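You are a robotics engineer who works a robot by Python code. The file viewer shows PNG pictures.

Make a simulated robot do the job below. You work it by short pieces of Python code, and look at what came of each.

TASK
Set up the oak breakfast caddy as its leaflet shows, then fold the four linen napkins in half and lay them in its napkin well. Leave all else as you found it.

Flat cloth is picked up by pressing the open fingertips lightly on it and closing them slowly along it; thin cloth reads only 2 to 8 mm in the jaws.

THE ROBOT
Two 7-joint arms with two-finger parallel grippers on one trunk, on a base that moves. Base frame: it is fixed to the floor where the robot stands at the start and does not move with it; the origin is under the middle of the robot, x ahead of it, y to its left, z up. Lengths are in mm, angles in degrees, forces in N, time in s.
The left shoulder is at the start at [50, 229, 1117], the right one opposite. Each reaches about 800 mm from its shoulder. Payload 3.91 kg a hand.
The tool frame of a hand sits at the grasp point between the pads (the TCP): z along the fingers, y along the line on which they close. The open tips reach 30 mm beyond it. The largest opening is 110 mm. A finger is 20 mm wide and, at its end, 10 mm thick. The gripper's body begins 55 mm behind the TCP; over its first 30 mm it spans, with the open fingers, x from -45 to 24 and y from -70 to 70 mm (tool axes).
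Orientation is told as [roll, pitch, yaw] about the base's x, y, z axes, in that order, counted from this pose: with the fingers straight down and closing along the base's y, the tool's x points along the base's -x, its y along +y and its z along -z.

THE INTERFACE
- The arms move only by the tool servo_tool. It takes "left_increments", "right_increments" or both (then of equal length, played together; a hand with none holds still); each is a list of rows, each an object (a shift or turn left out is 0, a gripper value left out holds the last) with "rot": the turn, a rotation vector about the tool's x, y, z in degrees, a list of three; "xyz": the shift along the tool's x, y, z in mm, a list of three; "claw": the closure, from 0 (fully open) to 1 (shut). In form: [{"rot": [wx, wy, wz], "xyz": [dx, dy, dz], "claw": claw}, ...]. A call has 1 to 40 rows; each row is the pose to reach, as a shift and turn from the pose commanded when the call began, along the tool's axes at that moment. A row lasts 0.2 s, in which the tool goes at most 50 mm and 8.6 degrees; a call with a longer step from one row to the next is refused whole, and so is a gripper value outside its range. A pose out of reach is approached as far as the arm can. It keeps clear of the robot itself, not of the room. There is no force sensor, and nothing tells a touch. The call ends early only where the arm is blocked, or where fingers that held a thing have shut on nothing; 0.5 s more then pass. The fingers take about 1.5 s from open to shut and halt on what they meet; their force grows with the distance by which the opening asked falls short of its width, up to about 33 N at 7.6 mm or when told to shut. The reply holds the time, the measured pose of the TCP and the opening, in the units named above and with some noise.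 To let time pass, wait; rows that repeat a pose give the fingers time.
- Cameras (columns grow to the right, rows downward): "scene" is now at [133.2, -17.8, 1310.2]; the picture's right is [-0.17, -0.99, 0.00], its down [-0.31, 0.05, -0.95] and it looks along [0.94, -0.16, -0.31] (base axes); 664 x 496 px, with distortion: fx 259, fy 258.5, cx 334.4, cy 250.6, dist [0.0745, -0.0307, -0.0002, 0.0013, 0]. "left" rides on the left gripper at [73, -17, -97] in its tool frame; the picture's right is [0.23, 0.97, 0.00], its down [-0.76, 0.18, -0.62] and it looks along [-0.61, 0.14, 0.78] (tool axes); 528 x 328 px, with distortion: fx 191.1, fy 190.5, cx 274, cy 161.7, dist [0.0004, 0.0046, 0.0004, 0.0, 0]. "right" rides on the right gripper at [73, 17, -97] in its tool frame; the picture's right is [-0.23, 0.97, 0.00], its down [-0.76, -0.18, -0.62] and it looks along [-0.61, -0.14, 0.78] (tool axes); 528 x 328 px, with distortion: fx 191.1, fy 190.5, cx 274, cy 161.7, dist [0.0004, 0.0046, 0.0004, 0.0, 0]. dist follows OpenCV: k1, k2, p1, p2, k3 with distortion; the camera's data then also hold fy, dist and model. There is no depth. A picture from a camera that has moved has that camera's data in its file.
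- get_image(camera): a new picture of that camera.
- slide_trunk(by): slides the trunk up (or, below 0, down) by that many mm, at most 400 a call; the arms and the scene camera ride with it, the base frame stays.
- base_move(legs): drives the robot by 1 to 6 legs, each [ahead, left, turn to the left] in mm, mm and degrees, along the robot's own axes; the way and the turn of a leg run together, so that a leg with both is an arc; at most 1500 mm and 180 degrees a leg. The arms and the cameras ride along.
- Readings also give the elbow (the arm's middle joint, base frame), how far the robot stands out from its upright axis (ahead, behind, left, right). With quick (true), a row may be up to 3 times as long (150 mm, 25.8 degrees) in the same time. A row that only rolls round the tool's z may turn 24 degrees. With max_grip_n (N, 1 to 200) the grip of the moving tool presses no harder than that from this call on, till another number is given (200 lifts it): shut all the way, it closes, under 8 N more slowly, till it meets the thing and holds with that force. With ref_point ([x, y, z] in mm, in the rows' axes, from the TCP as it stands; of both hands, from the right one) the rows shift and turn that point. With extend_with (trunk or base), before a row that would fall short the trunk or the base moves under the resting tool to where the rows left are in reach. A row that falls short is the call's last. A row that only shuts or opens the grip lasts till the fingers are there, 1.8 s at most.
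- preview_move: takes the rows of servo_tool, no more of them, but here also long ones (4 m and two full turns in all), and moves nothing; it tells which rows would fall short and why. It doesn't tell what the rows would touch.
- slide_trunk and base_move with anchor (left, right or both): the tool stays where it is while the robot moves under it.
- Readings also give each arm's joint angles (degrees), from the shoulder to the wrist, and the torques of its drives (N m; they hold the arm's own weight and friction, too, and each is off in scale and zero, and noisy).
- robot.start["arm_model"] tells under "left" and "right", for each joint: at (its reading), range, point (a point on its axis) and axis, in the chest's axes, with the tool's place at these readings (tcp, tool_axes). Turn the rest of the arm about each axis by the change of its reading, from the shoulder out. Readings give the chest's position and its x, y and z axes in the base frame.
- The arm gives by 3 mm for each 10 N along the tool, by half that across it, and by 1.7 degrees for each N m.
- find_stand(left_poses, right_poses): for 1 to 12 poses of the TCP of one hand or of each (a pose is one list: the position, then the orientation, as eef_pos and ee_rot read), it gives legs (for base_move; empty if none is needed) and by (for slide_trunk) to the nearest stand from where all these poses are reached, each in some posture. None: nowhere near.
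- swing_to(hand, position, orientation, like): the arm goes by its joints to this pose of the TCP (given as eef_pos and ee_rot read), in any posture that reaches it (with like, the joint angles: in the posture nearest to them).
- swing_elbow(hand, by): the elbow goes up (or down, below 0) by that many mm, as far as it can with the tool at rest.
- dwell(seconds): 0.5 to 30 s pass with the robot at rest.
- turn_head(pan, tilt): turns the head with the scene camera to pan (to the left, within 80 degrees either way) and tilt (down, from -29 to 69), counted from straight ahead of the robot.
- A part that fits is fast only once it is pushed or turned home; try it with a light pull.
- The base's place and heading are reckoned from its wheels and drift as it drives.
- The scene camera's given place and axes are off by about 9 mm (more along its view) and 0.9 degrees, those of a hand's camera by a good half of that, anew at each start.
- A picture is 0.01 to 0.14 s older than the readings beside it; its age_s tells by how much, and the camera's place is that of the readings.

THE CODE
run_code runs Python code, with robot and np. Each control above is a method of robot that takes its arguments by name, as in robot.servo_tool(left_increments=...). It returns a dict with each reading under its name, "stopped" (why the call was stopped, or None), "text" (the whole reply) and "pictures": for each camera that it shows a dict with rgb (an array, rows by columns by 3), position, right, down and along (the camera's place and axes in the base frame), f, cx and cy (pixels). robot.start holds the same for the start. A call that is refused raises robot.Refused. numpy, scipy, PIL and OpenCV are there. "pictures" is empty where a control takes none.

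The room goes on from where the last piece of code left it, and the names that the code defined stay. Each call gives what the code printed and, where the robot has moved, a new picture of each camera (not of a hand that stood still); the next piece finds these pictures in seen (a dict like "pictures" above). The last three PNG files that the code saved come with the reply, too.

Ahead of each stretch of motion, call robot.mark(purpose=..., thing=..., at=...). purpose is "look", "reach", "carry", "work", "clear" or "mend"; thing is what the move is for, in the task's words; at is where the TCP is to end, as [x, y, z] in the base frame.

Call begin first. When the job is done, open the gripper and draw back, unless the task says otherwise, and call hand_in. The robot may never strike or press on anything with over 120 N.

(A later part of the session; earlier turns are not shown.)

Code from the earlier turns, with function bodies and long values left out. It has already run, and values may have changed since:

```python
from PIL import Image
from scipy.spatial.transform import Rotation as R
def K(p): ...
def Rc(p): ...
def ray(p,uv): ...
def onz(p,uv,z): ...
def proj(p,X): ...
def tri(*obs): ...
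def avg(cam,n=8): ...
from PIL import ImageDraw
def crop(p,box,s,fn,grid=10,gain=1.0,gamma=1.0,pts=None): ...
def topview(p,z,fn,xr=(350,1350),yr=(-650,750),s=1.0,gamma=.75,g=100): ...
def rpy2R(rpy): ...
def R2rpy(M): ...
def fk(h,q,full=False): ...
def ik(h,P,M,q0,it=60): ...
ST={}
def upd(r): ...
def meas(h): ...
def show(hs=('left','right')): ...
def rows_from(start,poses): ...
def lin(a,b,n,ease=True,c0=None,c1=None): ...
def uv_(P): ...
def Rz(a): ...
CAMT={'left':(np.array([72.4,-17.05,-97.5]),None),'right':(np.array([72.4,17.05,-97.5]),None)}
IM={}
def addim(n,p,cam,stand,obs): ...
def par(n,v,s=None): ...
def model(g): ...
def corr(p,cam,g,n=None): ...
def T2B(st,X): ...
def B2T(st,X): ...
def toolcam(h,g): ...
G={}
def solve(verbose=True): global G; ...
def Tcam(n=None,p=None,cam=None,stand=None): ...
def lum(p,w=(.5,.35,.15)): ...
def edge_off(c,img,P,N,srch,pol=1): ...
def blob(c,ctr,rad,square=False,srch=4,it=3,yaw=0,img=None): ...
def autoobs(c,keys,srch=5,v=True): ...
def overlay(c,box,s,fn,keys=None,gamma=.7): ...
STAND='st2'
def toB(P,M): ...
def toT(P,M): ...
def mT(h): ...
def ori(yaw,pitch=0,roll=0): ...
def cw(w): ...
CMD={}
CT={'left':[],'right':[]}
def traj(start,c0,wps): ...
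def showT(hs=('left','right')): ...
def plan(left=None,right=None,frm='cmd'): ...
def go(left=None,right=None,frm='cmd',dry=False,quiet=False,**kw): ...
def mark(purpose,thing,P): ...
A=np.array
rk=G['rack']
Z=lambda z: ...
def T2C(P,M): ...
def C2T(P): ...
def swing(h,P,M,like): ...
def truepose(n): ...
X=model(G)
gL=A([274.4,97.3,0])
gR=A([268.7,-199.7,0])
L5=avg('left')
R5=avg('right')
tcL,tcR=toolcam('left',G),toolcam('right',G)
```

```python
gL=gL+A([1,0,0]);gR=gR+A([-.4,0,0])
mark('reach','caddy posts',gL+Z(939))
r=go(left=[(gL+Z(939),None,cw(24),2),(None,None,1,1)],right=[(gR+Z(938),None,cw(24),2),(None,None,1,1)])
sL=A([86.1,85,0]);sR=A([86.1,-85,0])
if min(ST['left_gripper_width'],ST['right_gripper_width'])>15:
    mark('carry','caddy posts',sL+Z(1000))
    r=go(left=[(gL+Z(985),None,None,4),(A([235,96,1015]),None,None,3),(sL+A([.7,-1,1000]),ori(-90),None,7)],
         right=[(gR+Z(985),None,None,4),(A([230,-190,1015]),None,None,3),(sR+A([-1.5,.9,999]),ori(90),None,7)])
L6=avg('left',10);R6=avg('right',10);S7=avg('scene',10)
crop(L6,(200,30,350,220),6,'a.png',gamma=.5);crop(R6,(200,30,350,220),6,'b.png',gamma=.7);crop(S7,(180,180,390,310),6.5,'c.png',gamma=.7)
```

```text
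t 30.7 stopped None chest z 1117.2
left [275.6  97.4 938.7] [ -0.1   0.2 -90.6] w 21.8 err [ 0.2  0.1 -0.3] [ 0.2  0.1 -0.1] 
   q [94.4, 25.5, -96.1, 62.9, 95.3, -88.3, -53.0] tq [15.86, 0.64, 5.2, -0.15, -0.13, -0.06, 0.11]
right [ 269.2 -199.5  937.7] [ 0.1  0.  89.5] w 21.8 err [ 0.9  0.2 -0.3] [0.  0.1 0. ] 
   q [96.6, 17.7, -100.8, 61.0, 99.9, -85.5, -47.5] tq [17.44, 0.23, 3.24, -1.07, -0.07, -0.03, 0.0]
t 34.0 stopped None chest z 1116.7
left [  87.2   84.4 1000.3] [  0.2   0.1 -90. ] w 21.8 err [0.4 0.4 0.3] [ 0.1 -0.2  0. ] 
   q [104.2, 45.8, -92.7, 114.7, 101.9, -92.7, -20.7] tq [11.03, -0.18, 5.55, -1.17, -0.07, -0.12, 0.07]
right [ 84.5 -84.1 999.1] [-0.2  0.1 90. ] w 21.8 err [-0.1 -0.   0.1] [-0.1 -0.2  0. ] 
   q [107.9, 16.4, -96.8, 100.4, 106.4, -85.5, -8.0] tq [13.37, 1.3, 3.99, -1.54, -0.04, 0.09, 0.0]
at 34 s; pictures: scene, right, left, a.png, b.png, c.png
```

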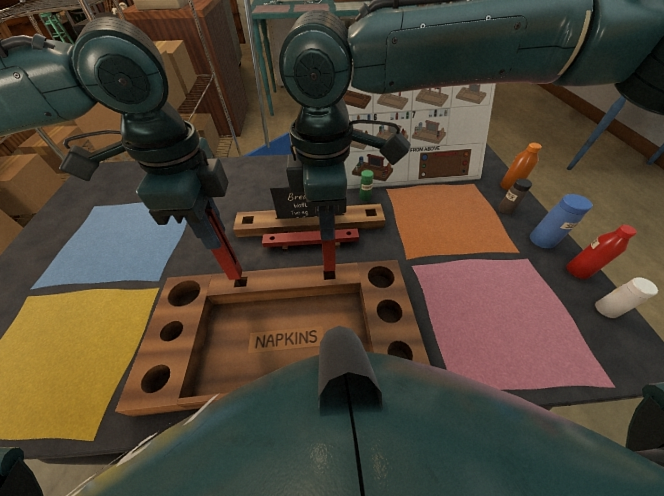

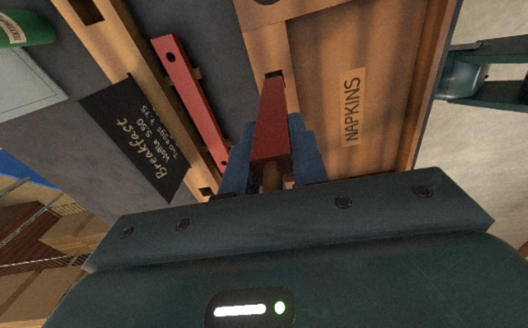

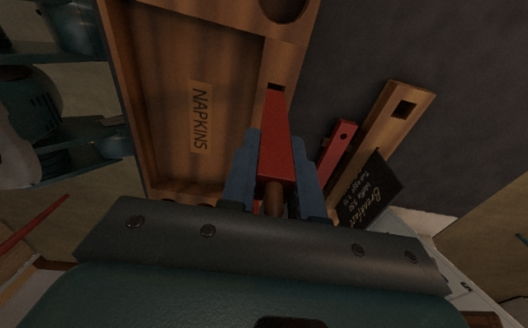

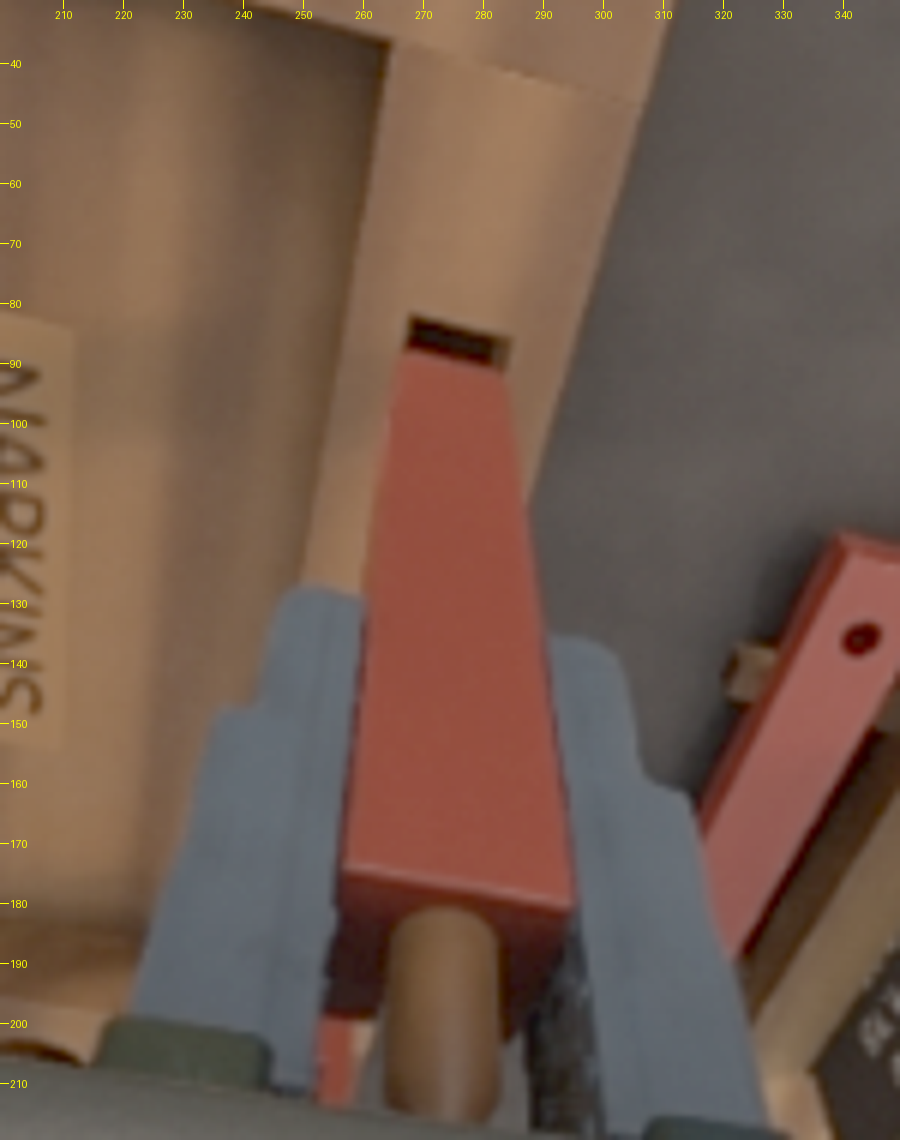

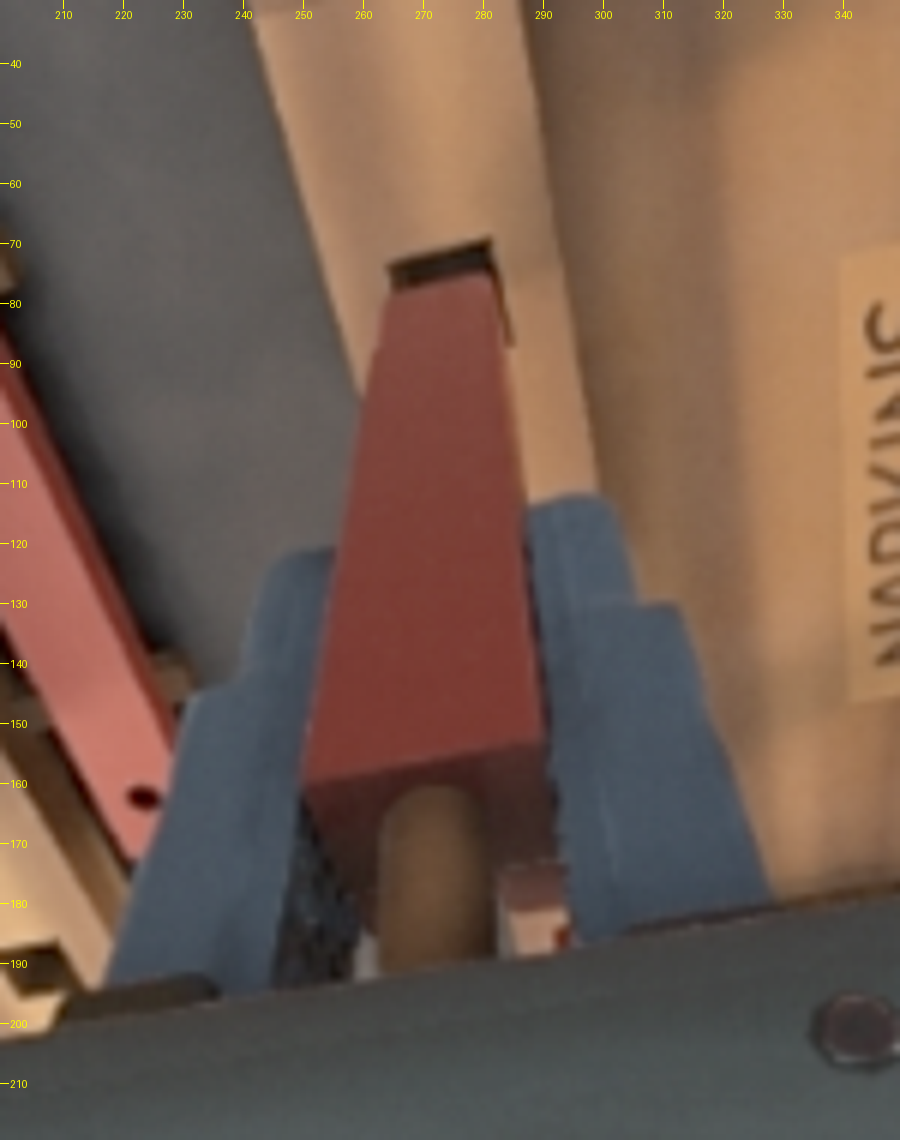

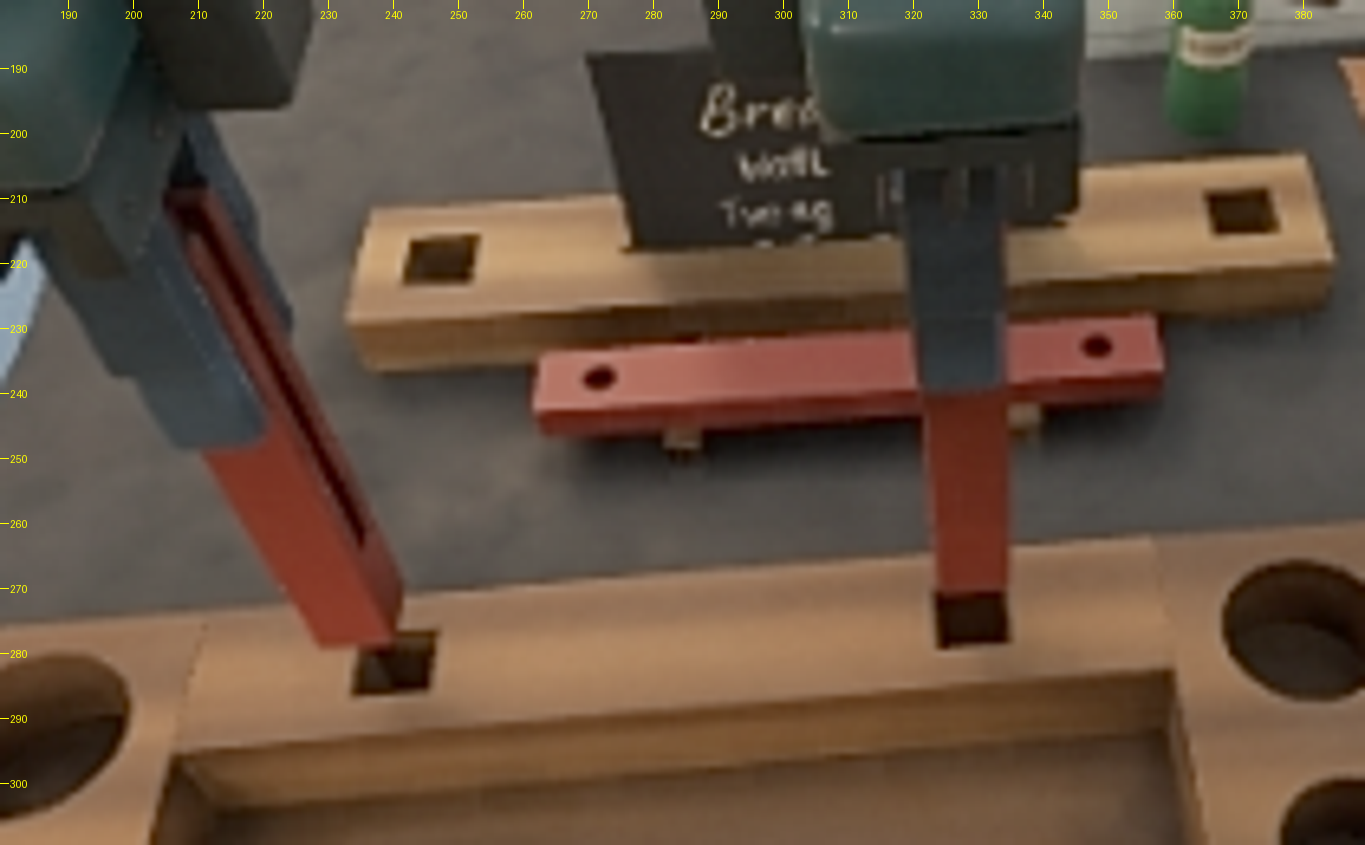

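```python
cL6=Tcam(p=L6,cam='left',stand=STAND);cR6=Tcam(p=R6,cam='right',stand=STAND);c7=Tcam(p=S7,cam='scene',stand=STAND)
print('L foot outer-near',tri((cL6,(266.6,87.8)),(c7,(228.5,279.2))))
print('R foot outer-near',tri((cR6,(281,74.8)),(c7,(334.6,270))))
zf=868
print('L foot',[onz(cL6,p,zf).round(1) for p in[(266.6,87.8),(283.6,91.6)]],'sock',[onz(cL6,p,843.6).round(1) for p in[(267.7,81.8),(284.7,85.6)]])
print('R foot',[onz(cR6,p,zf).round(1) for p in[(281,74.8),(263.6,78.6)]],'sock',[onz(cR6,p,843.6).round(1) for p in[(281.4,69),(263.9,73),(285.3,87)]])
print('scene L foot',[onz(c7,p,zf).round(1) for p in[(228.5,279.2),(239.3,278.4),(241.6,270)]],'R',[onz(c7,p,zf).round(1) for p in[(334.6,270),(323.4,270.7)]])
def rect(c,z,ctr,half,s,gamma):
    return topview(c,z,None,xr=(ctr[0]-half,ctr[0]+half),yr=(ctr[1]-half,ctr[1]+half),s=s,gamma=gamma)
def panel(items,fn,half=25,s=9,g=5,mk=None):
    ims=[]
    for c,z,ctr,gm in items:
        im=Image.fromarray(rect(c,z,ctr,half,s,gm));d=ImageDraw.Draw(im)
        for a in np.arange(-half,half+1,g):
            for b in np.arange(-half,half+1,g):
                x,y=(half-b)*s,(half-a)*s;d.ellipse([x-1,y-1,x+1,y+1],fill=(0,255,255) if (a or b) else (255,255,0))
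        if mk: d.rectangle([(half-mk)*s,(half-mk)*s,(half+mk)*s,(half+mk)*s],outline=(0,255,0))
        d.text((2,2),'z=%.0f ctr %.0f,%.0f'%(z,ctr[0],ctr[1]),fill=(255,255,0));ims.append(np.array(im))
    n=3 if len(ims)in(3,5,6) else 2
    while len(ims)%n: ims.append(0*ims[0])
    Image.fromarray(np.vstack([np.hstack(ims[i:i+n]) for i in range(0,len(ims),n)])).save(fn)
panel([(cL6,843.6,sL,.5),(cL6,zf,sL,.5),(c7,zf,sL,.7),(cR6,843.6,sR,.7),(cR6,zf,sR,.7),(c7,zf,sR,.7)],'a.png',mk=11)
```

```text
L foot outer-near (array([ 75.9,  95.3, 870.5]), [1.6, 1.6])
R foot outer-near (array([ 74.4, -95.7, 872.4]), [0.1, 0.1])
L foot [array([ 77.1,  93.4, 868. ]), array([ 97.4,  93.6, 868. ])] sock [array([ 77.5,  93.6, 843.6]), array([ 99.6,  93.9, 843.6])]
R foot [array([ 74.5, -94.7, 868. ]), array([ 94.6, -95.2, 868. ])] sock [array([ 73.3, -95. , 843.6]), array([ 95.3, -95.4, 843.6]), array([ 72.8, -72.8, 843.6])]
scene L foot [array([ 76.3,  97.3, 868. ]), array([ 76.1,  78.3, 868. ]), array([ 94.7,  76.8, 868. ])] R [array([ 77.6, -95.8, 868. ]), array([ 78. , -74.9, 868. ])]
at 34 s; pictures: a.png
```

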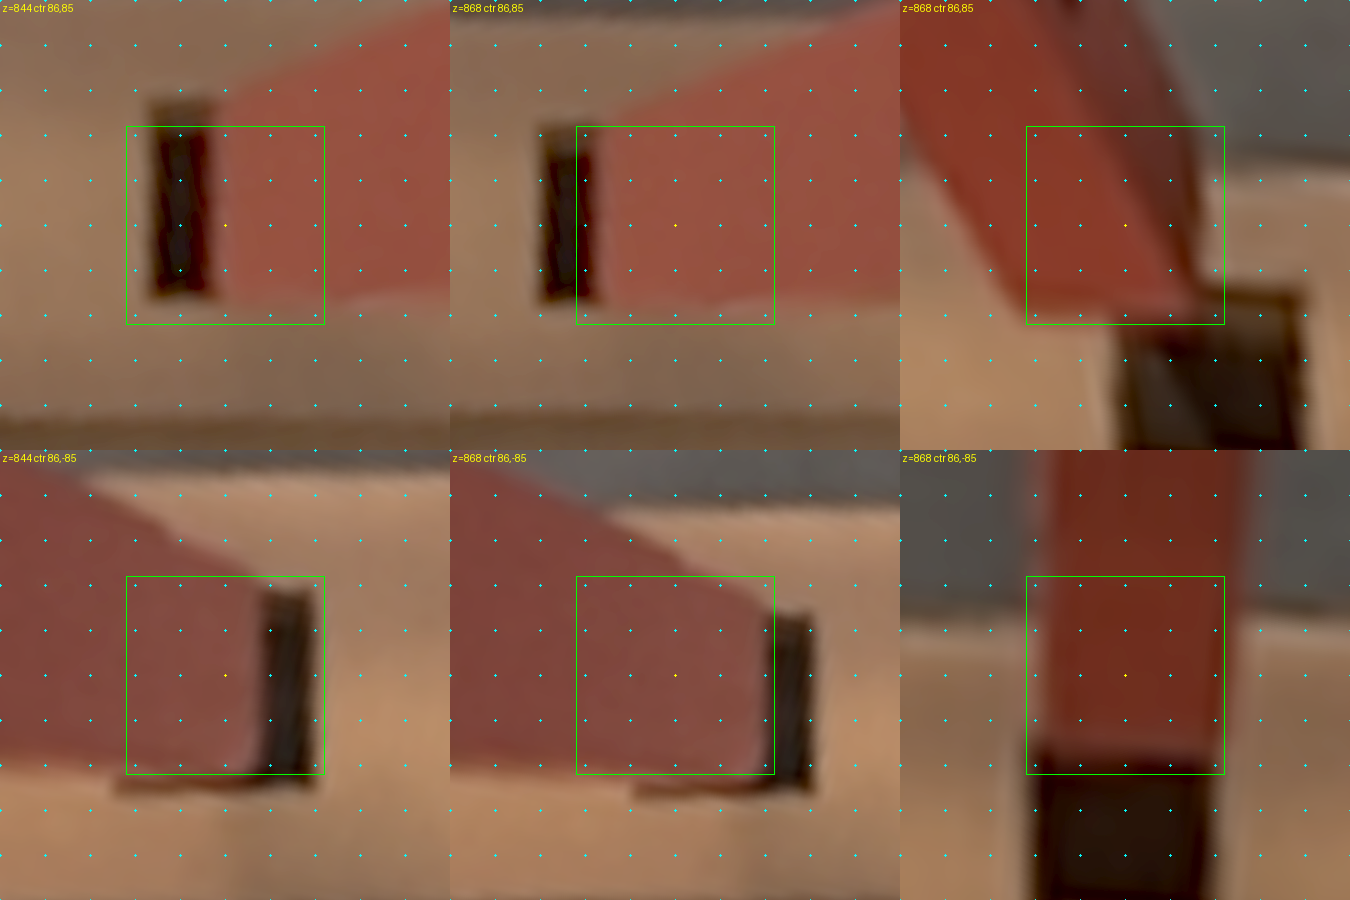

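```python
mark('carry','caddy posts',sL+Z(978))
r=go(left=[(CMD['left'][0]+A([1.2,-1.1,-22]),None,None,3)],right=[(CMD['right'][0]+A([-.3,.7,-22]),None,None,3)])
L7=avg('left',10);R7=avg('right',10);S8=avg('scene',10)
cL7=Tcam(p=L7,cam='left',stand=STAND);cR7=Tcam(p=R7,cam='right',stand=STAND);c8=Tcam(p=S8,cam='scene',stand=STAND)
panel([(cL7,843.6,sL,.5),(cL7,848,sL,.5),(c8,843.6,sL,.7),(cR7,843.6,sR,.7),(cR7,848,sR,.7),(c8,843.6,sR,.7)],'a.png',mk=11)
```

```text
t 35.1 stopped None chest z 1117.0
left [ 88.3  83.2 978.4] [  0.2   0.2 -90.1] w 21.8 err [0.3 0.3 0.4] [ 0.2 -0.2 -0.1] 
   q [102.7, 45.7, -95.1, 115.3, 99.4, -89.9, -20.5] tq [10.84, 0.22, 5.59, -0.69, -0.15, -0.01, 0.09]
right [ 85.1 -83.1 977.3] [-0.1  0.1 90. ] w 21.4 err [0.8 0.3 0.3] [-0.1 -0.1  0. ] 
   q [105.7, 16.1, -98.3, 101.0, 104.0, -83.6, -7.4] tq [13.51, 0.95, 3.82, -1.26, -0.08, 0.04, 0.0]
at 35 s; pictures: scene, right, left, a.png
```

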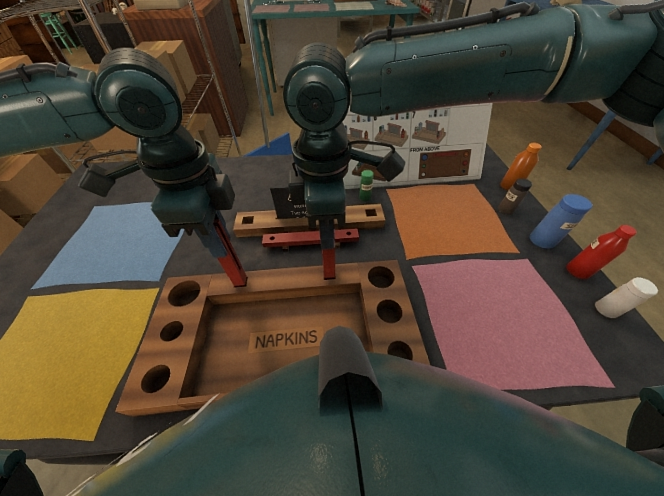

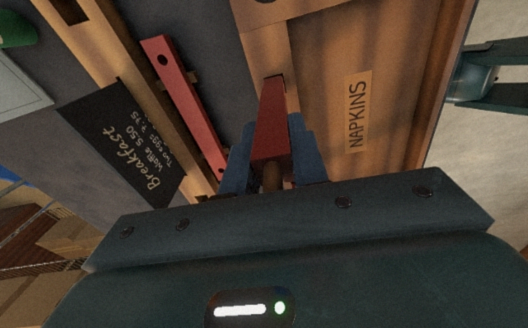

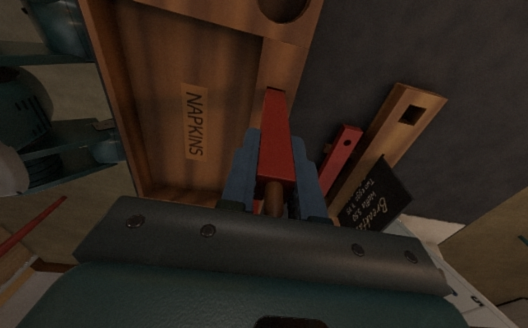

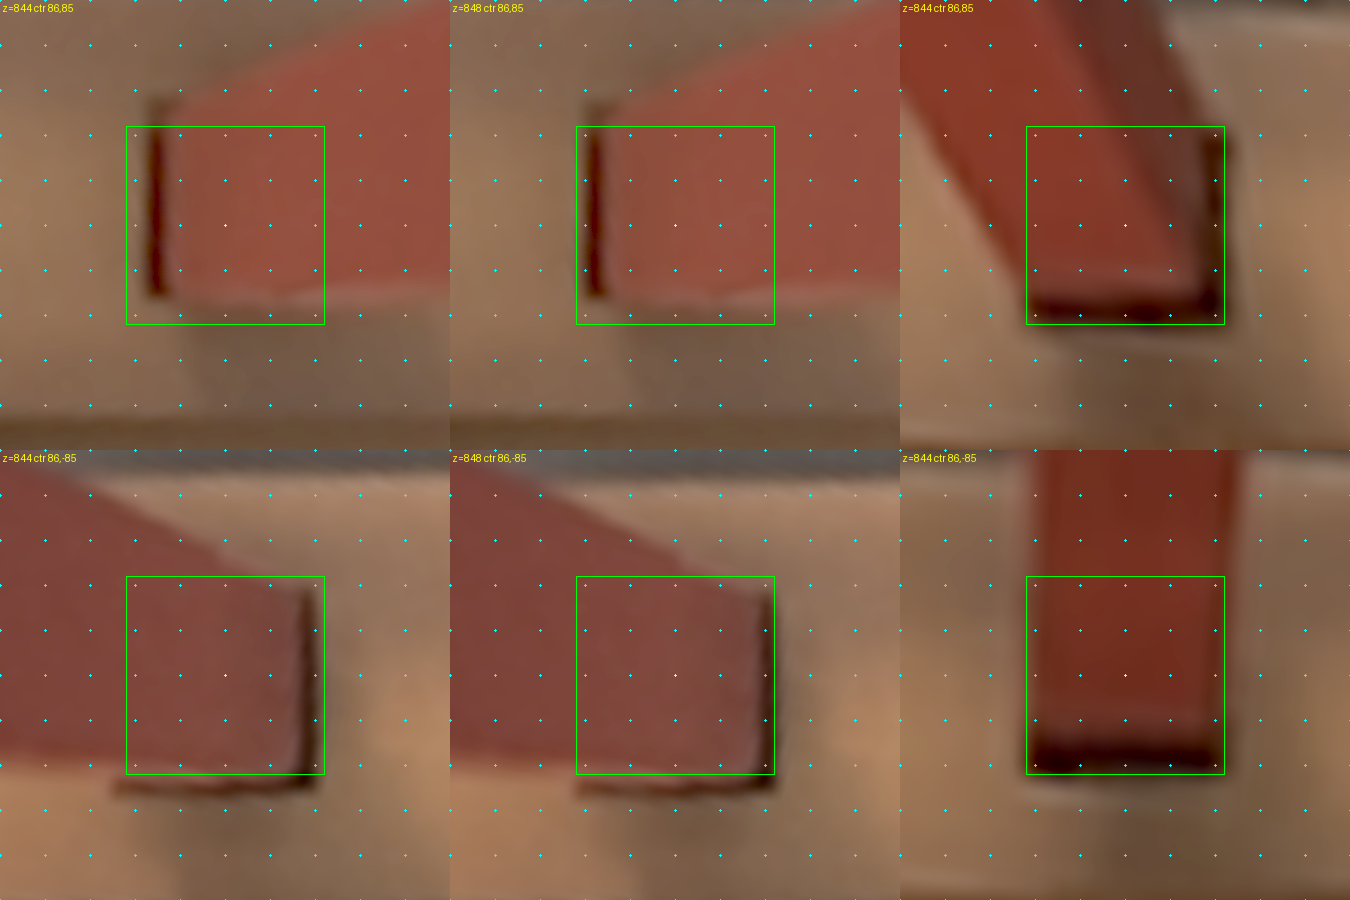

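```python
mark('work','caddy posts',sL+Z(945))
r=go(left=[(CMD['left'][0]+A([0,-.2,-18]),None,None,4)],right=[(CMD['right'][0]+A([-.5,0,-18]),None,None,4)])
ez=lambda h:mT(h)[0][2]-CMD[h][0][2]
if max(ez('left'),ez('right'))<2.5:
    r=go(left=[(CMD['left'][0]+A([0,0,-18]),None,None,4)],right=[(CMD['right'][0]+A([0,0,-18]),None,None,4)])
```

```text
t 36.4 stopped None chest z 1117.0
left [ 89.2  83.6 959.9] [  0.1  -0.2 -90. ] w 21.8 err [ 1.2  0.9 -0.1] [-0.2 -0.1  0. ] 
   q [100.5, 46.0, -96.1, 115.6, 97.2, -88.0, -20.5] tq [10.87, -0.87, 5.41, 0.29, 0.24, -0.08, 0.14]
right [ 84.5 -83.2 958.4] [-0.1  0.  90. ] w 21.4 err [ 0.7  0.2 -0.6] [ 0.  -0.1  0. ] 
   q [103.9, 16.0, -99.5, 101.6, 101.9, -82.0, -6.7] tq [14.28, 0.19, 4.22, -1.53, -0.05, -0.03, -0.02]
t 37.6 stopped None chest z 1117.0
left [ 88.5  83.  942.6] [  0.4   0.1 -89.9] w 21.8 err [0.5 0.3 0.6] [ 0.1 -0.4  0.1] 
   q [98.6, 45.9, -97.1, 116.2, 94.6, -86.5, -19.8] tq [9.57, 0.42, 4.75, 0.7, 0.59, -0.2, 0.06]
right [ 84.3 -83.  941.1] [-0.1  0.  90. ] w 21.4 err [0.5 0.4 0.1] [ 0.  -0.1  0. ] 
   q [102.1, 15.8, -100.7, 101.8, 99.9, -80.6, -6.3] tq [13.4, 0.18, 3.79, -1.5, -0.12, 0.1, 0.01]
at 38 s; pictures: scene, right, left
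```

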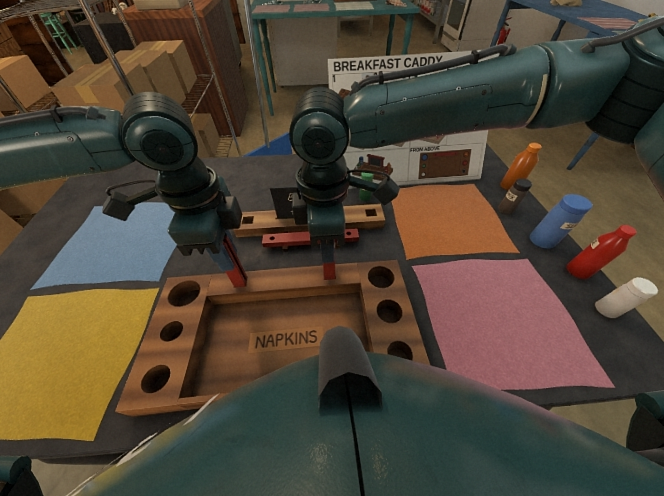

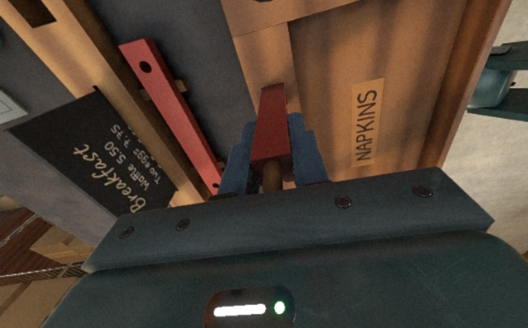

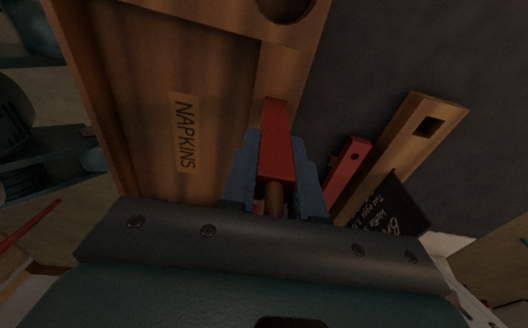

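```python
mark('work','caddy posts',sL+Z(935))
r=go(left=[(CMD['left'][0]+A([0,0,-10]),None,None,3)],right=[(CMD['right'][0]+A([0,0,-10]),None,None,3)])
L8=avg('left',6);R8=avg('right',6);S9=avg('scene',8)
crop(L8,(200,70,350,220),5,'a.png',gamma=.5);crop(R8,(200,70,350,220),5,'b.png',gamma=.7);crop(S9,(180,200,390,310),6.5,'c.png',gamma=.7)
```

```text
t 38.3 stopped None chest z 1117.5
left [ 88.2  83.  939.5] [  0.6   0.2 -89.9] w 21.8 err [0.2 0.3 7.5] [ 0.2 -0.6  0.1] 
   q [98.0, 45.8, -97.3, 116.0, 93.8, -86.1, -19.8] tq [4.77, -1.09, 1.37, 0.3, 0.17, 0.36, 0.11]
right [ 83.9 -83.2 939.4] [-0.3  0.  90. ] w 21.4 err [0.1 0.2 8.4] [ 0.  -0.3  0. ] 
   q [101.7, 15.8, -100.8, 101.6, 99.3, -80.4, -6.3] tq [6.91, -1.5, 0.57, -0.5, -0.22, 0.8, 0.06]
at 38 s; pictures: scene, left, a.png, b.png, c.png
```

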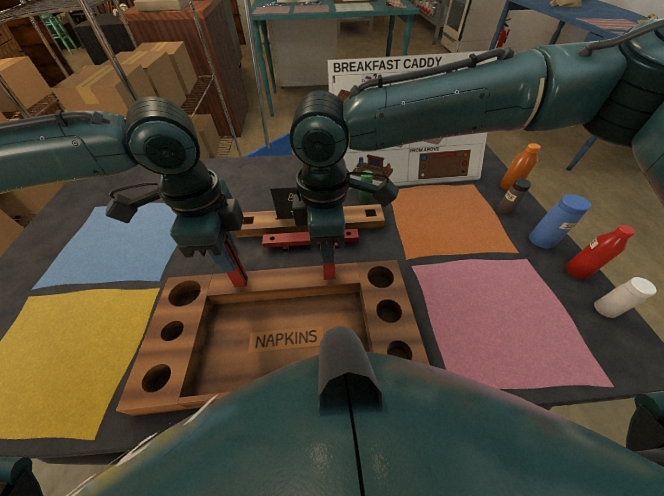

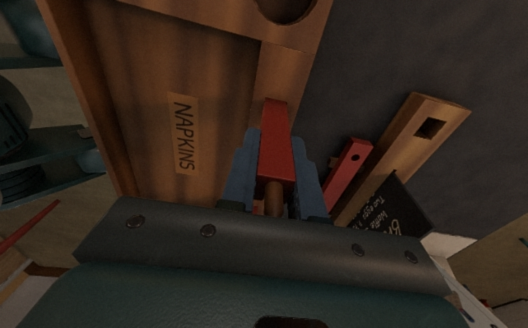

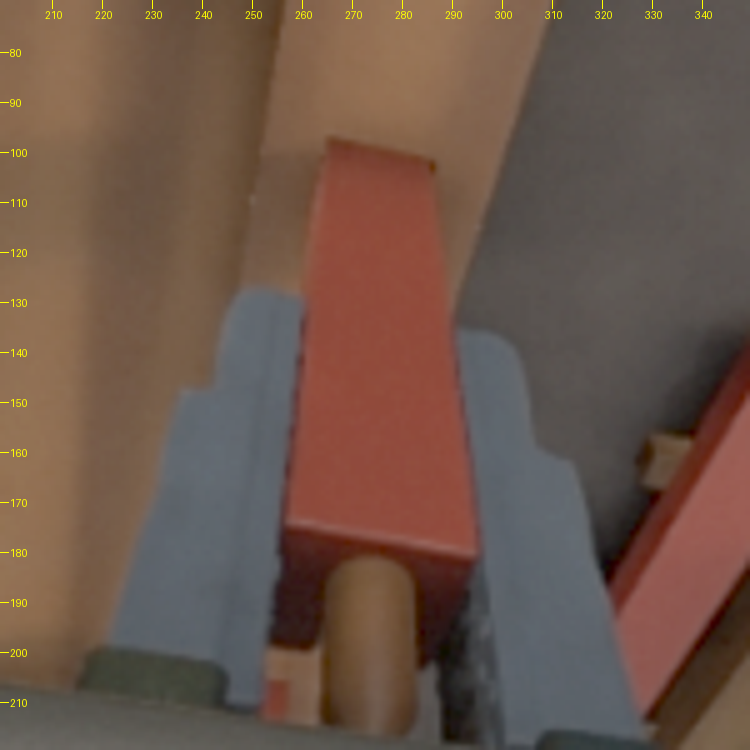

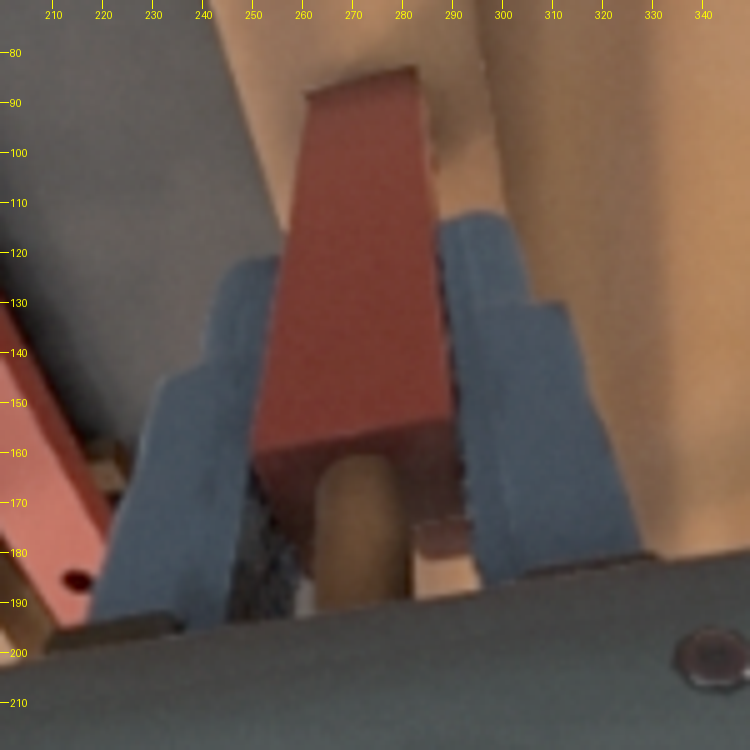

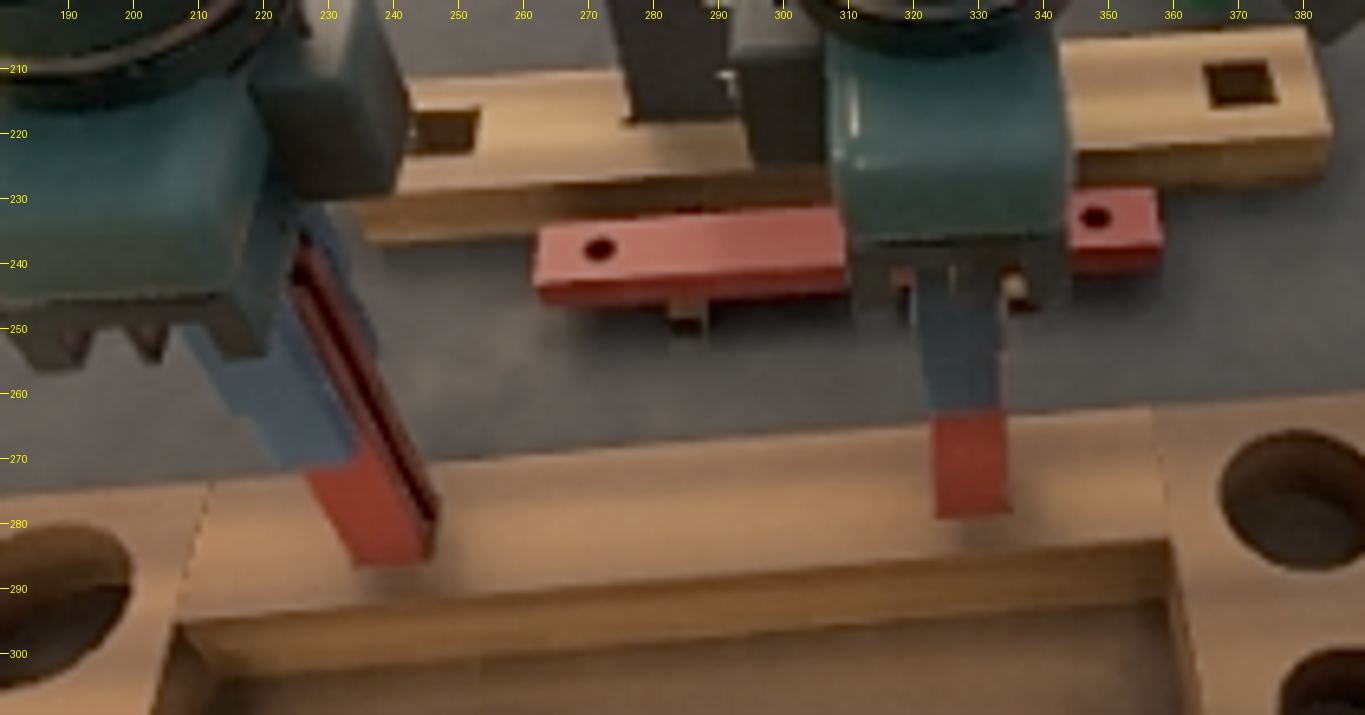

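```python
def ony(p,uv,y):
    o,d=ray(p,uv); return o+d*(y-o[1])/d[1]
def onx(p,uv,x):
    o,d=ray(p,uv); return o+d*(x-o[0])/d[0]
print('groove end',onx(c7,(235.3,263.7),86).round(1))
mark('work','caddy posts',sL+Z(939))
zl,zr=CMD['left'][0].copy(),CMD['right'][0].copy();zl[2]=925;zr[2]=925
r=go(left=[(zl,None,None,2)],right=[(zr,None,None,2)])
sl,sr=mT('left')[0][2],mT('right')[0][2]
if abs(sl-939.4)<1.5 and abs(sr-939.4)<1.5:
    zl=zl.copy();zr=zr.copy();zl[2]=942.3;zr[2]=942.3
    r=go(left=[(zl,None,None,3)],right=[(zr,None,None,3)])
```

```text
groove end [ 86.   77.5 899.5]
t 38.9 stopped None chest z 1117.6
left [ 88.   82.9 939.4] [  0.7   0.2 -89.9] w 21.8 err [-0.   0.2 14.4] [ 0.2 -0.7  0.1] 
   q [97.8, 45.8, -97.2, 115.8, 93.7, -86.1, -19.9] tq [-0.18, -1.26, -2.23, 0.63, 0.11, 1.1, 0.03]
right [ 83.8 -83.2 939.4] [-0.5  0.  89.9] w 21.8 err [-0.   0.2 14.4] [-0.  -0.5 -0.1] 
   q [101.5, 15.8, -100.8, 101.5, 99.1, -80.4, -6.3] tq [2.78, -2.52, -1.66, -0.14, -0.19, 1.26, 0.02]
t 39.9 stopped None chest z 1116.8
left [ 88.4  82.8 942.1] [  0.4   0.1 -89.9] w 21.8 err [ 0.4  0.1 -0.2] [ 0.1 -0.4  0.1] 
   q [98.2, 45.9, -96.7, 116.2, 94.4, -86.7, -19.7] tq [10.84, 0.49, 5.53, 0.01, 0.7, -0.38, 0.03]
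right [ 84.6 -83.1 942.7] [-0.2  0.  90. ] w 21.8 err [0.8 0.3 0.4] [ 0.  -0.2  0. ] 
   q [102.6, 15.8, -101.0, 101.8, 100.4, -80.4, -6.4] tq [13.76, 0.46, 3.87, -1.2, -0.1, 0.02, -0.02]
at 40 s; pictures: scene, right
```

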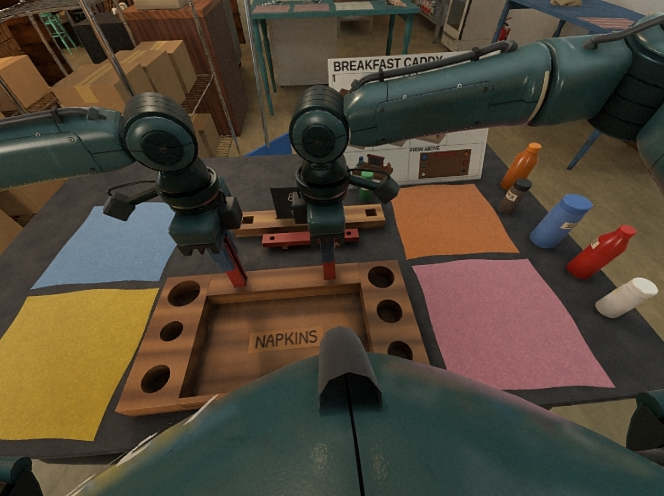

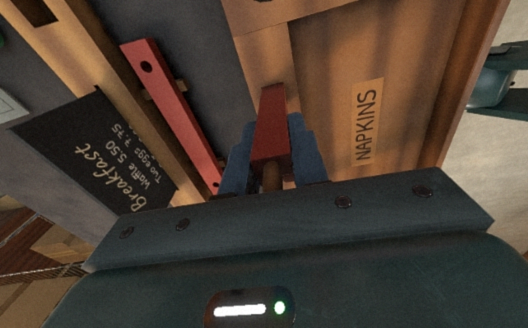

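```python
def force(h,dt,q=None):
    q=A(ST[h+'_joint angles']) if q is None else q
    p,m,pts,axs=fk(h,q,True);J=np.vstack([np.cross(axs,p-pts).T/1000,axs.T])
    Jz=J[2];F=np.linalg.lstsq(J[:3].T,-A(dt),rcond=None)[0]
    return F.round(1),Jz.round(3),(-A(dt)/np.where(abs(Jz)>.03,Jz,np.nan)).round(0)
print(force('left',A([-0.18,-1.26,-2.23,0.63,0.11,1.1,0.03])-A([10.84,0.49,5.53,0.01,0.7,-0.38,0.03])))
print(force('right',A([2.78,-2.52,-1.66,-0.14,-0.19,1.26,0.02])-A([13.76,0.46,3.87,-1.2,-0.1,0.02,-0.02])))
```

```text
(array([-4. ,  6.2, 32.4]), array([ 0.351,  0.009,  0.297, -0.026, -0.001,  0.   ,  0.   ]), array([31., nan, 26., nan, nan, nan, nan]))
(array([-1.4, -8.6, 28.7]), array([ 0.348,  0.049,  0.308, -0.057, -0.   , -0.   ,  0.   ]), array([32., 60., 18., 19., nan, nan, nan]))
at 40 s; pictures: none, as the robot has not moved
```

```python
mark('work','caddy posts',sL+Z(939))
zl=zl.copy();zr=zr.copy();zl[2]=916;zr[2]=916
r=go(left=[(zl,None,None,5)],right=[(zr,None,None,5)])
sl,sr=mT('left')[0][2],mT('right')[0][2]
```

```text
t 41.3 stopped None chest z 1116.7
left [ 88.1  81.6 930.5] [  0.8  -0.2 -90. ] w 21.8 err [ 0.1 -1.1 14.5] [-0.2 -0.8  0. ] 
   q [97.5, 45.7, -98.5, 115.9, 93.0, -84.5, -19.9] tq [-0.05, -0.99, -3.15, 0.77, 0.32, 0.09, 0.07]
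right [ 83.5 -82.7 931.4] [-0.5 -0.6 89.9] w 21.8 err [-0.3  0.7 15.4] [ 0.6 -0.5 -0.1] 
   q [101.0, 15.9, -101.6, 101.8, 98.6, -79.1, -6.2] tq [1.99, -2.14, -3.01, -0.2, -0.3, 0.26, 0.01]
at 41 s; pictures: scene, right, left
```

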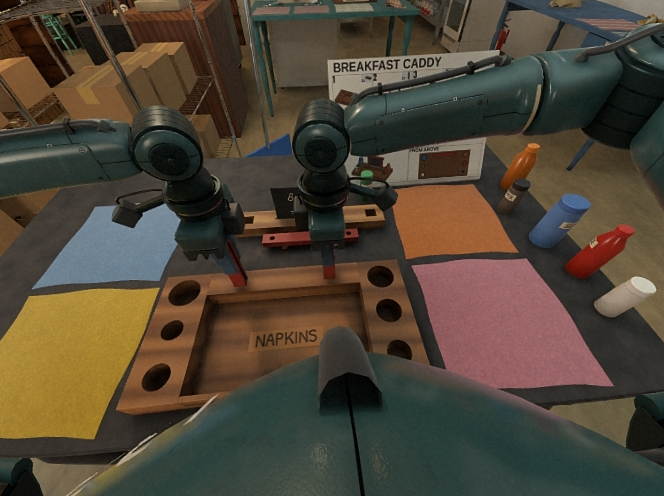

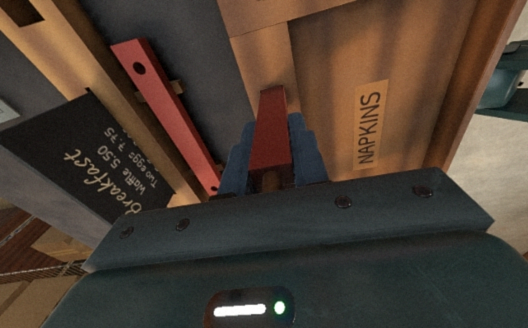

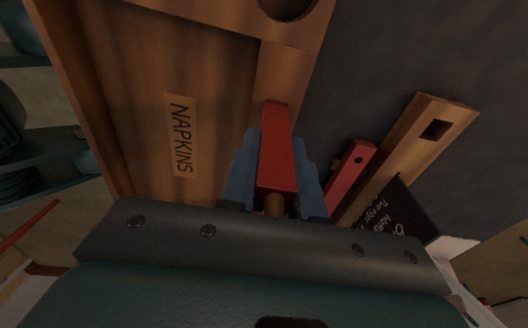

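```python
L9=avg('left',4);R9=avg('right',4)
print('top edge in tool',ony(tcL,(256.3,188.5),-10.7).round(1),'before',ony(tcL,(256.8,173.6),-10.7).round(1))
bC=A([rk[0],rk[1],0.]);bC[:2]=G['rack'][:2]
mark('clear','caddy posts',sL+Z(1030))
pl,pr=mT('left')[0],mT('right')[0]
r=go(left=[(A([88,82.7,929]),None,None,2),(None,None,cw(50),2),(A([88,82.7,1022]),None,None,4)],right=[(A([83.8,-83.2,930]),None,None,2),(None,None,cw(50),2),(A([83.8,-83.2,1022]),None,cw(70),4)],quiet=True)
mark('reach','chalkboard',bC+A([0,15,905]))
r=go(left=[(A([180,25,1025]),None,None,4),(bC+A([1.2,14,962]),ori(-90.6),cw(36),5)],right=[(A([84,-200,1065]),None,cw(100),6)])
L10=avg('left',10);S10=avg('scene',10);R10=avg('right',10)
crop(L10,(200,0,350,220),5,'a.png',gamma=.5);crop(S10,(180,150,390,310),6.5,'c.png',gamma=.7)
```

```text
top edge in tool [ 29.3 -10.7 -48.9] before [ 23.2 -10.7 -34.4]
t 46.8 stopped None chest z 1116.6
left [273.8 -37.  961. ] [  0.    0.  -90.5] w 36.0 err [ 0.4  0.1 -1. ] [0.  0.  0.1] 
   q [96.2, 5.8, -95.8, 50.4, 98.1, -90.0, -45.8] tq [15.86, 0.44, 4.38, -0.7, -0.21, 0.06, 0.05]
right [  84.  -199.9 1064.8] [ 0.2  0.1 90. ] w 100.3 err [ 0.   0.1 -0.2] [-0.1  0.2  0. ] 
   q [113.7, 36.3, -92.6, 107.8, 111.8, -95.2, -18.3] tq [11.98, -1.17, 3.63, -2.06, -0.02, 0.02, -0.02]
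at 47 s; pictures: scene, right, left, a.png, c.png
```

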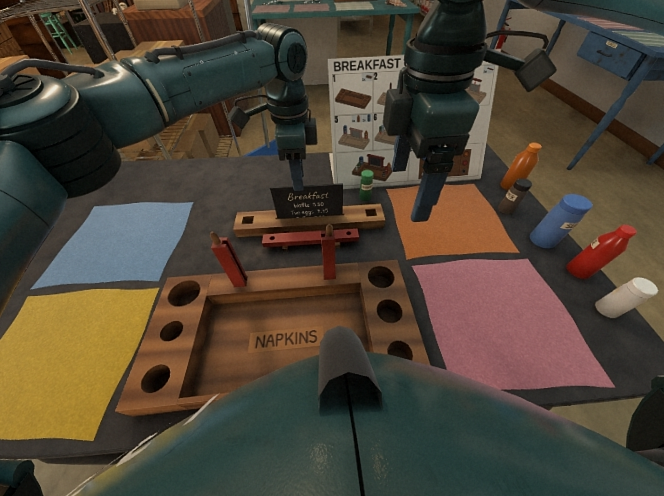

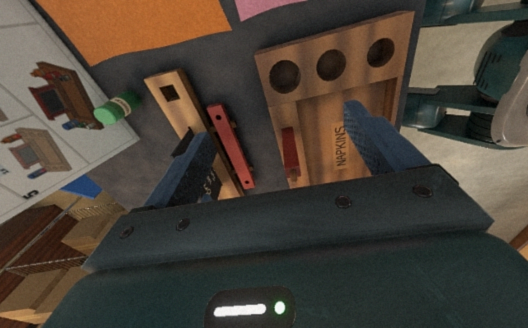

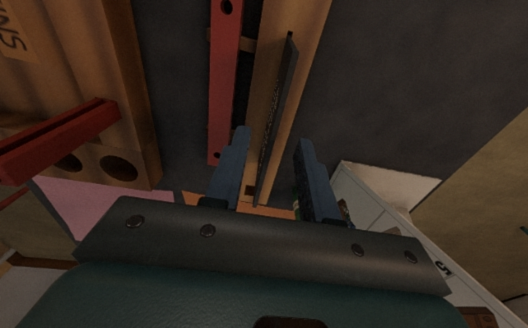

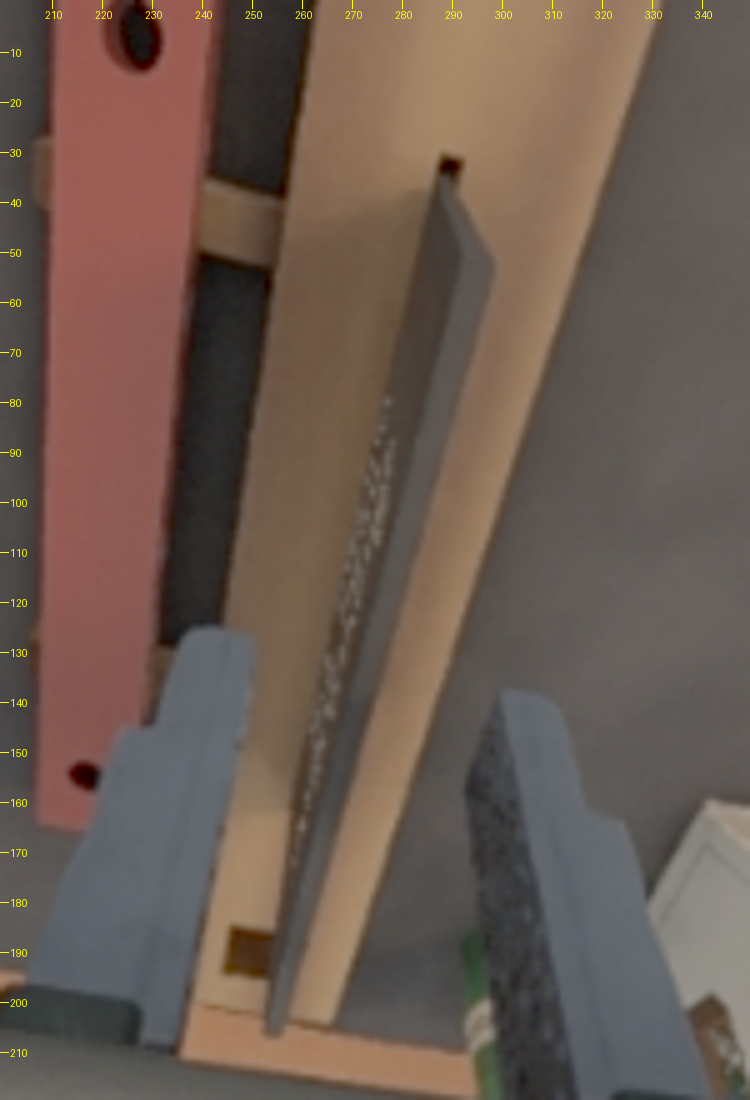

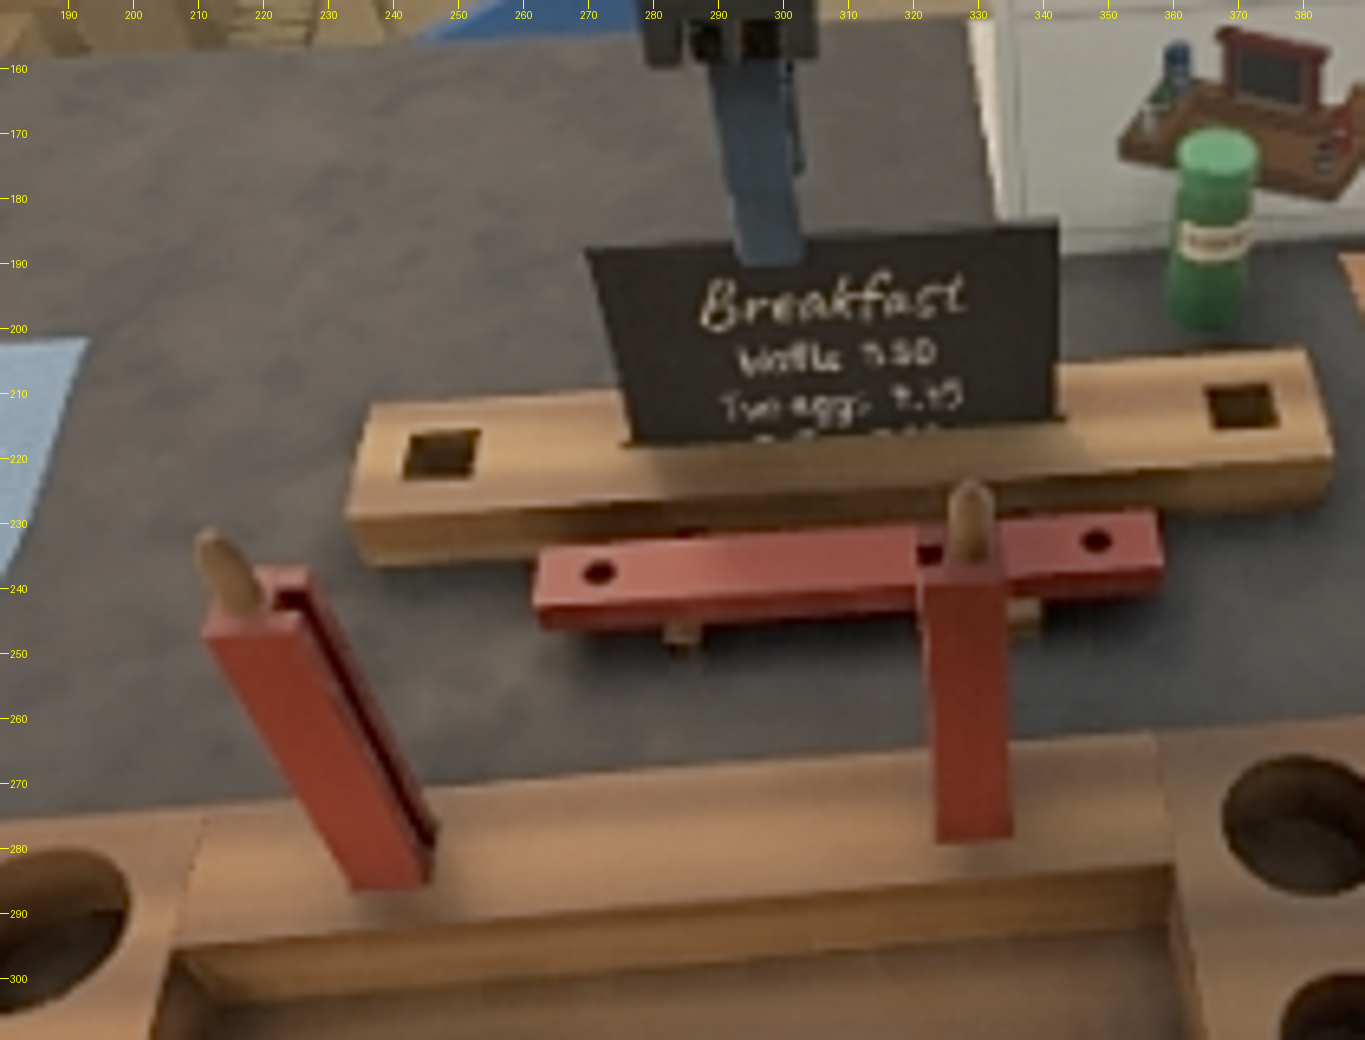

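```python
print('board top',[onz(tcL,p,42.5).round(1) for p in[(291.7,50.8),(298.6,52.5),(252.3,206.5),(255.8,207)]])
print('board at rack',[onz(tcL,p,130.5).round(1) for p in[(287,34.3),(291.3,35.2)]])
c10=Tcam(p=S10,cam='scene',stand=STAND)
autoobs(c10,['hLB','hLM','hLF','hRB','hRM','lL','lR'],4)
cR10=Tcam(p=R10,cam='right',stand=STAND);cL10=Tcam(p=L10,cam='left',stand=STAND)
autoobs(cR10,['hRB','hRM','hRF','lL','lR'],4);autoobs(cL10,['hRB','lR'],4)
panel([(c10,957.5,sL,.7),(c10,957.5,sR,.7),(cR10,957.5,sR,.7),(c10,981,sL,.7),(c10,981,sR,.7),(cL10,957.5,sR,.5)],'a.png',mk=10.8)
```

```text
board top [array([61.6, -1.5, 42.5]), array([61.7,  3. , 42.5]), array([-95.4,  -2. ,  42.5]), array([-95.3,   1.9,  42.5])]
board at rack [array([ 64. ,  -1.3, 130.5]), array([ 64.2,   3. , 130.5])]
  hLB [-0.05 -0.38] r 27.29 e 0.22
  hLM [-0.07 -0.38] r 17.26 e 0.21
  hLF [-0.25 -0.44] r 19.23 e 0.21
  hRB [-0.32 -0.1 ] r 25.24 e 0.22
  hRM [-0.5  -0.04] r 22.23 e 0.24
  lL [-0.07 -0.46] r 5.78 e 0.28
  lR [-0.25 -0.09] r 5.55 e 0.27
  hRB [-0.98  0.84] r 25.08 e 0.35
  hRM [-0.74  0.29] r 22.07 e 0.16
  hRF [-0.03 -0.15] r 19.00 e 0.16
  lL [-1.34  0.8 ] r 4.87 e 0.16
  lR [-1.24  0.68] r 5.11 e 0.11
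  hRB [ 1.16 -1.2 ] r 25.04 e 0.31
  lR [ 1.07 -1.91] r 5.17 e 0.40
at 47 s; pictures: a.png
```

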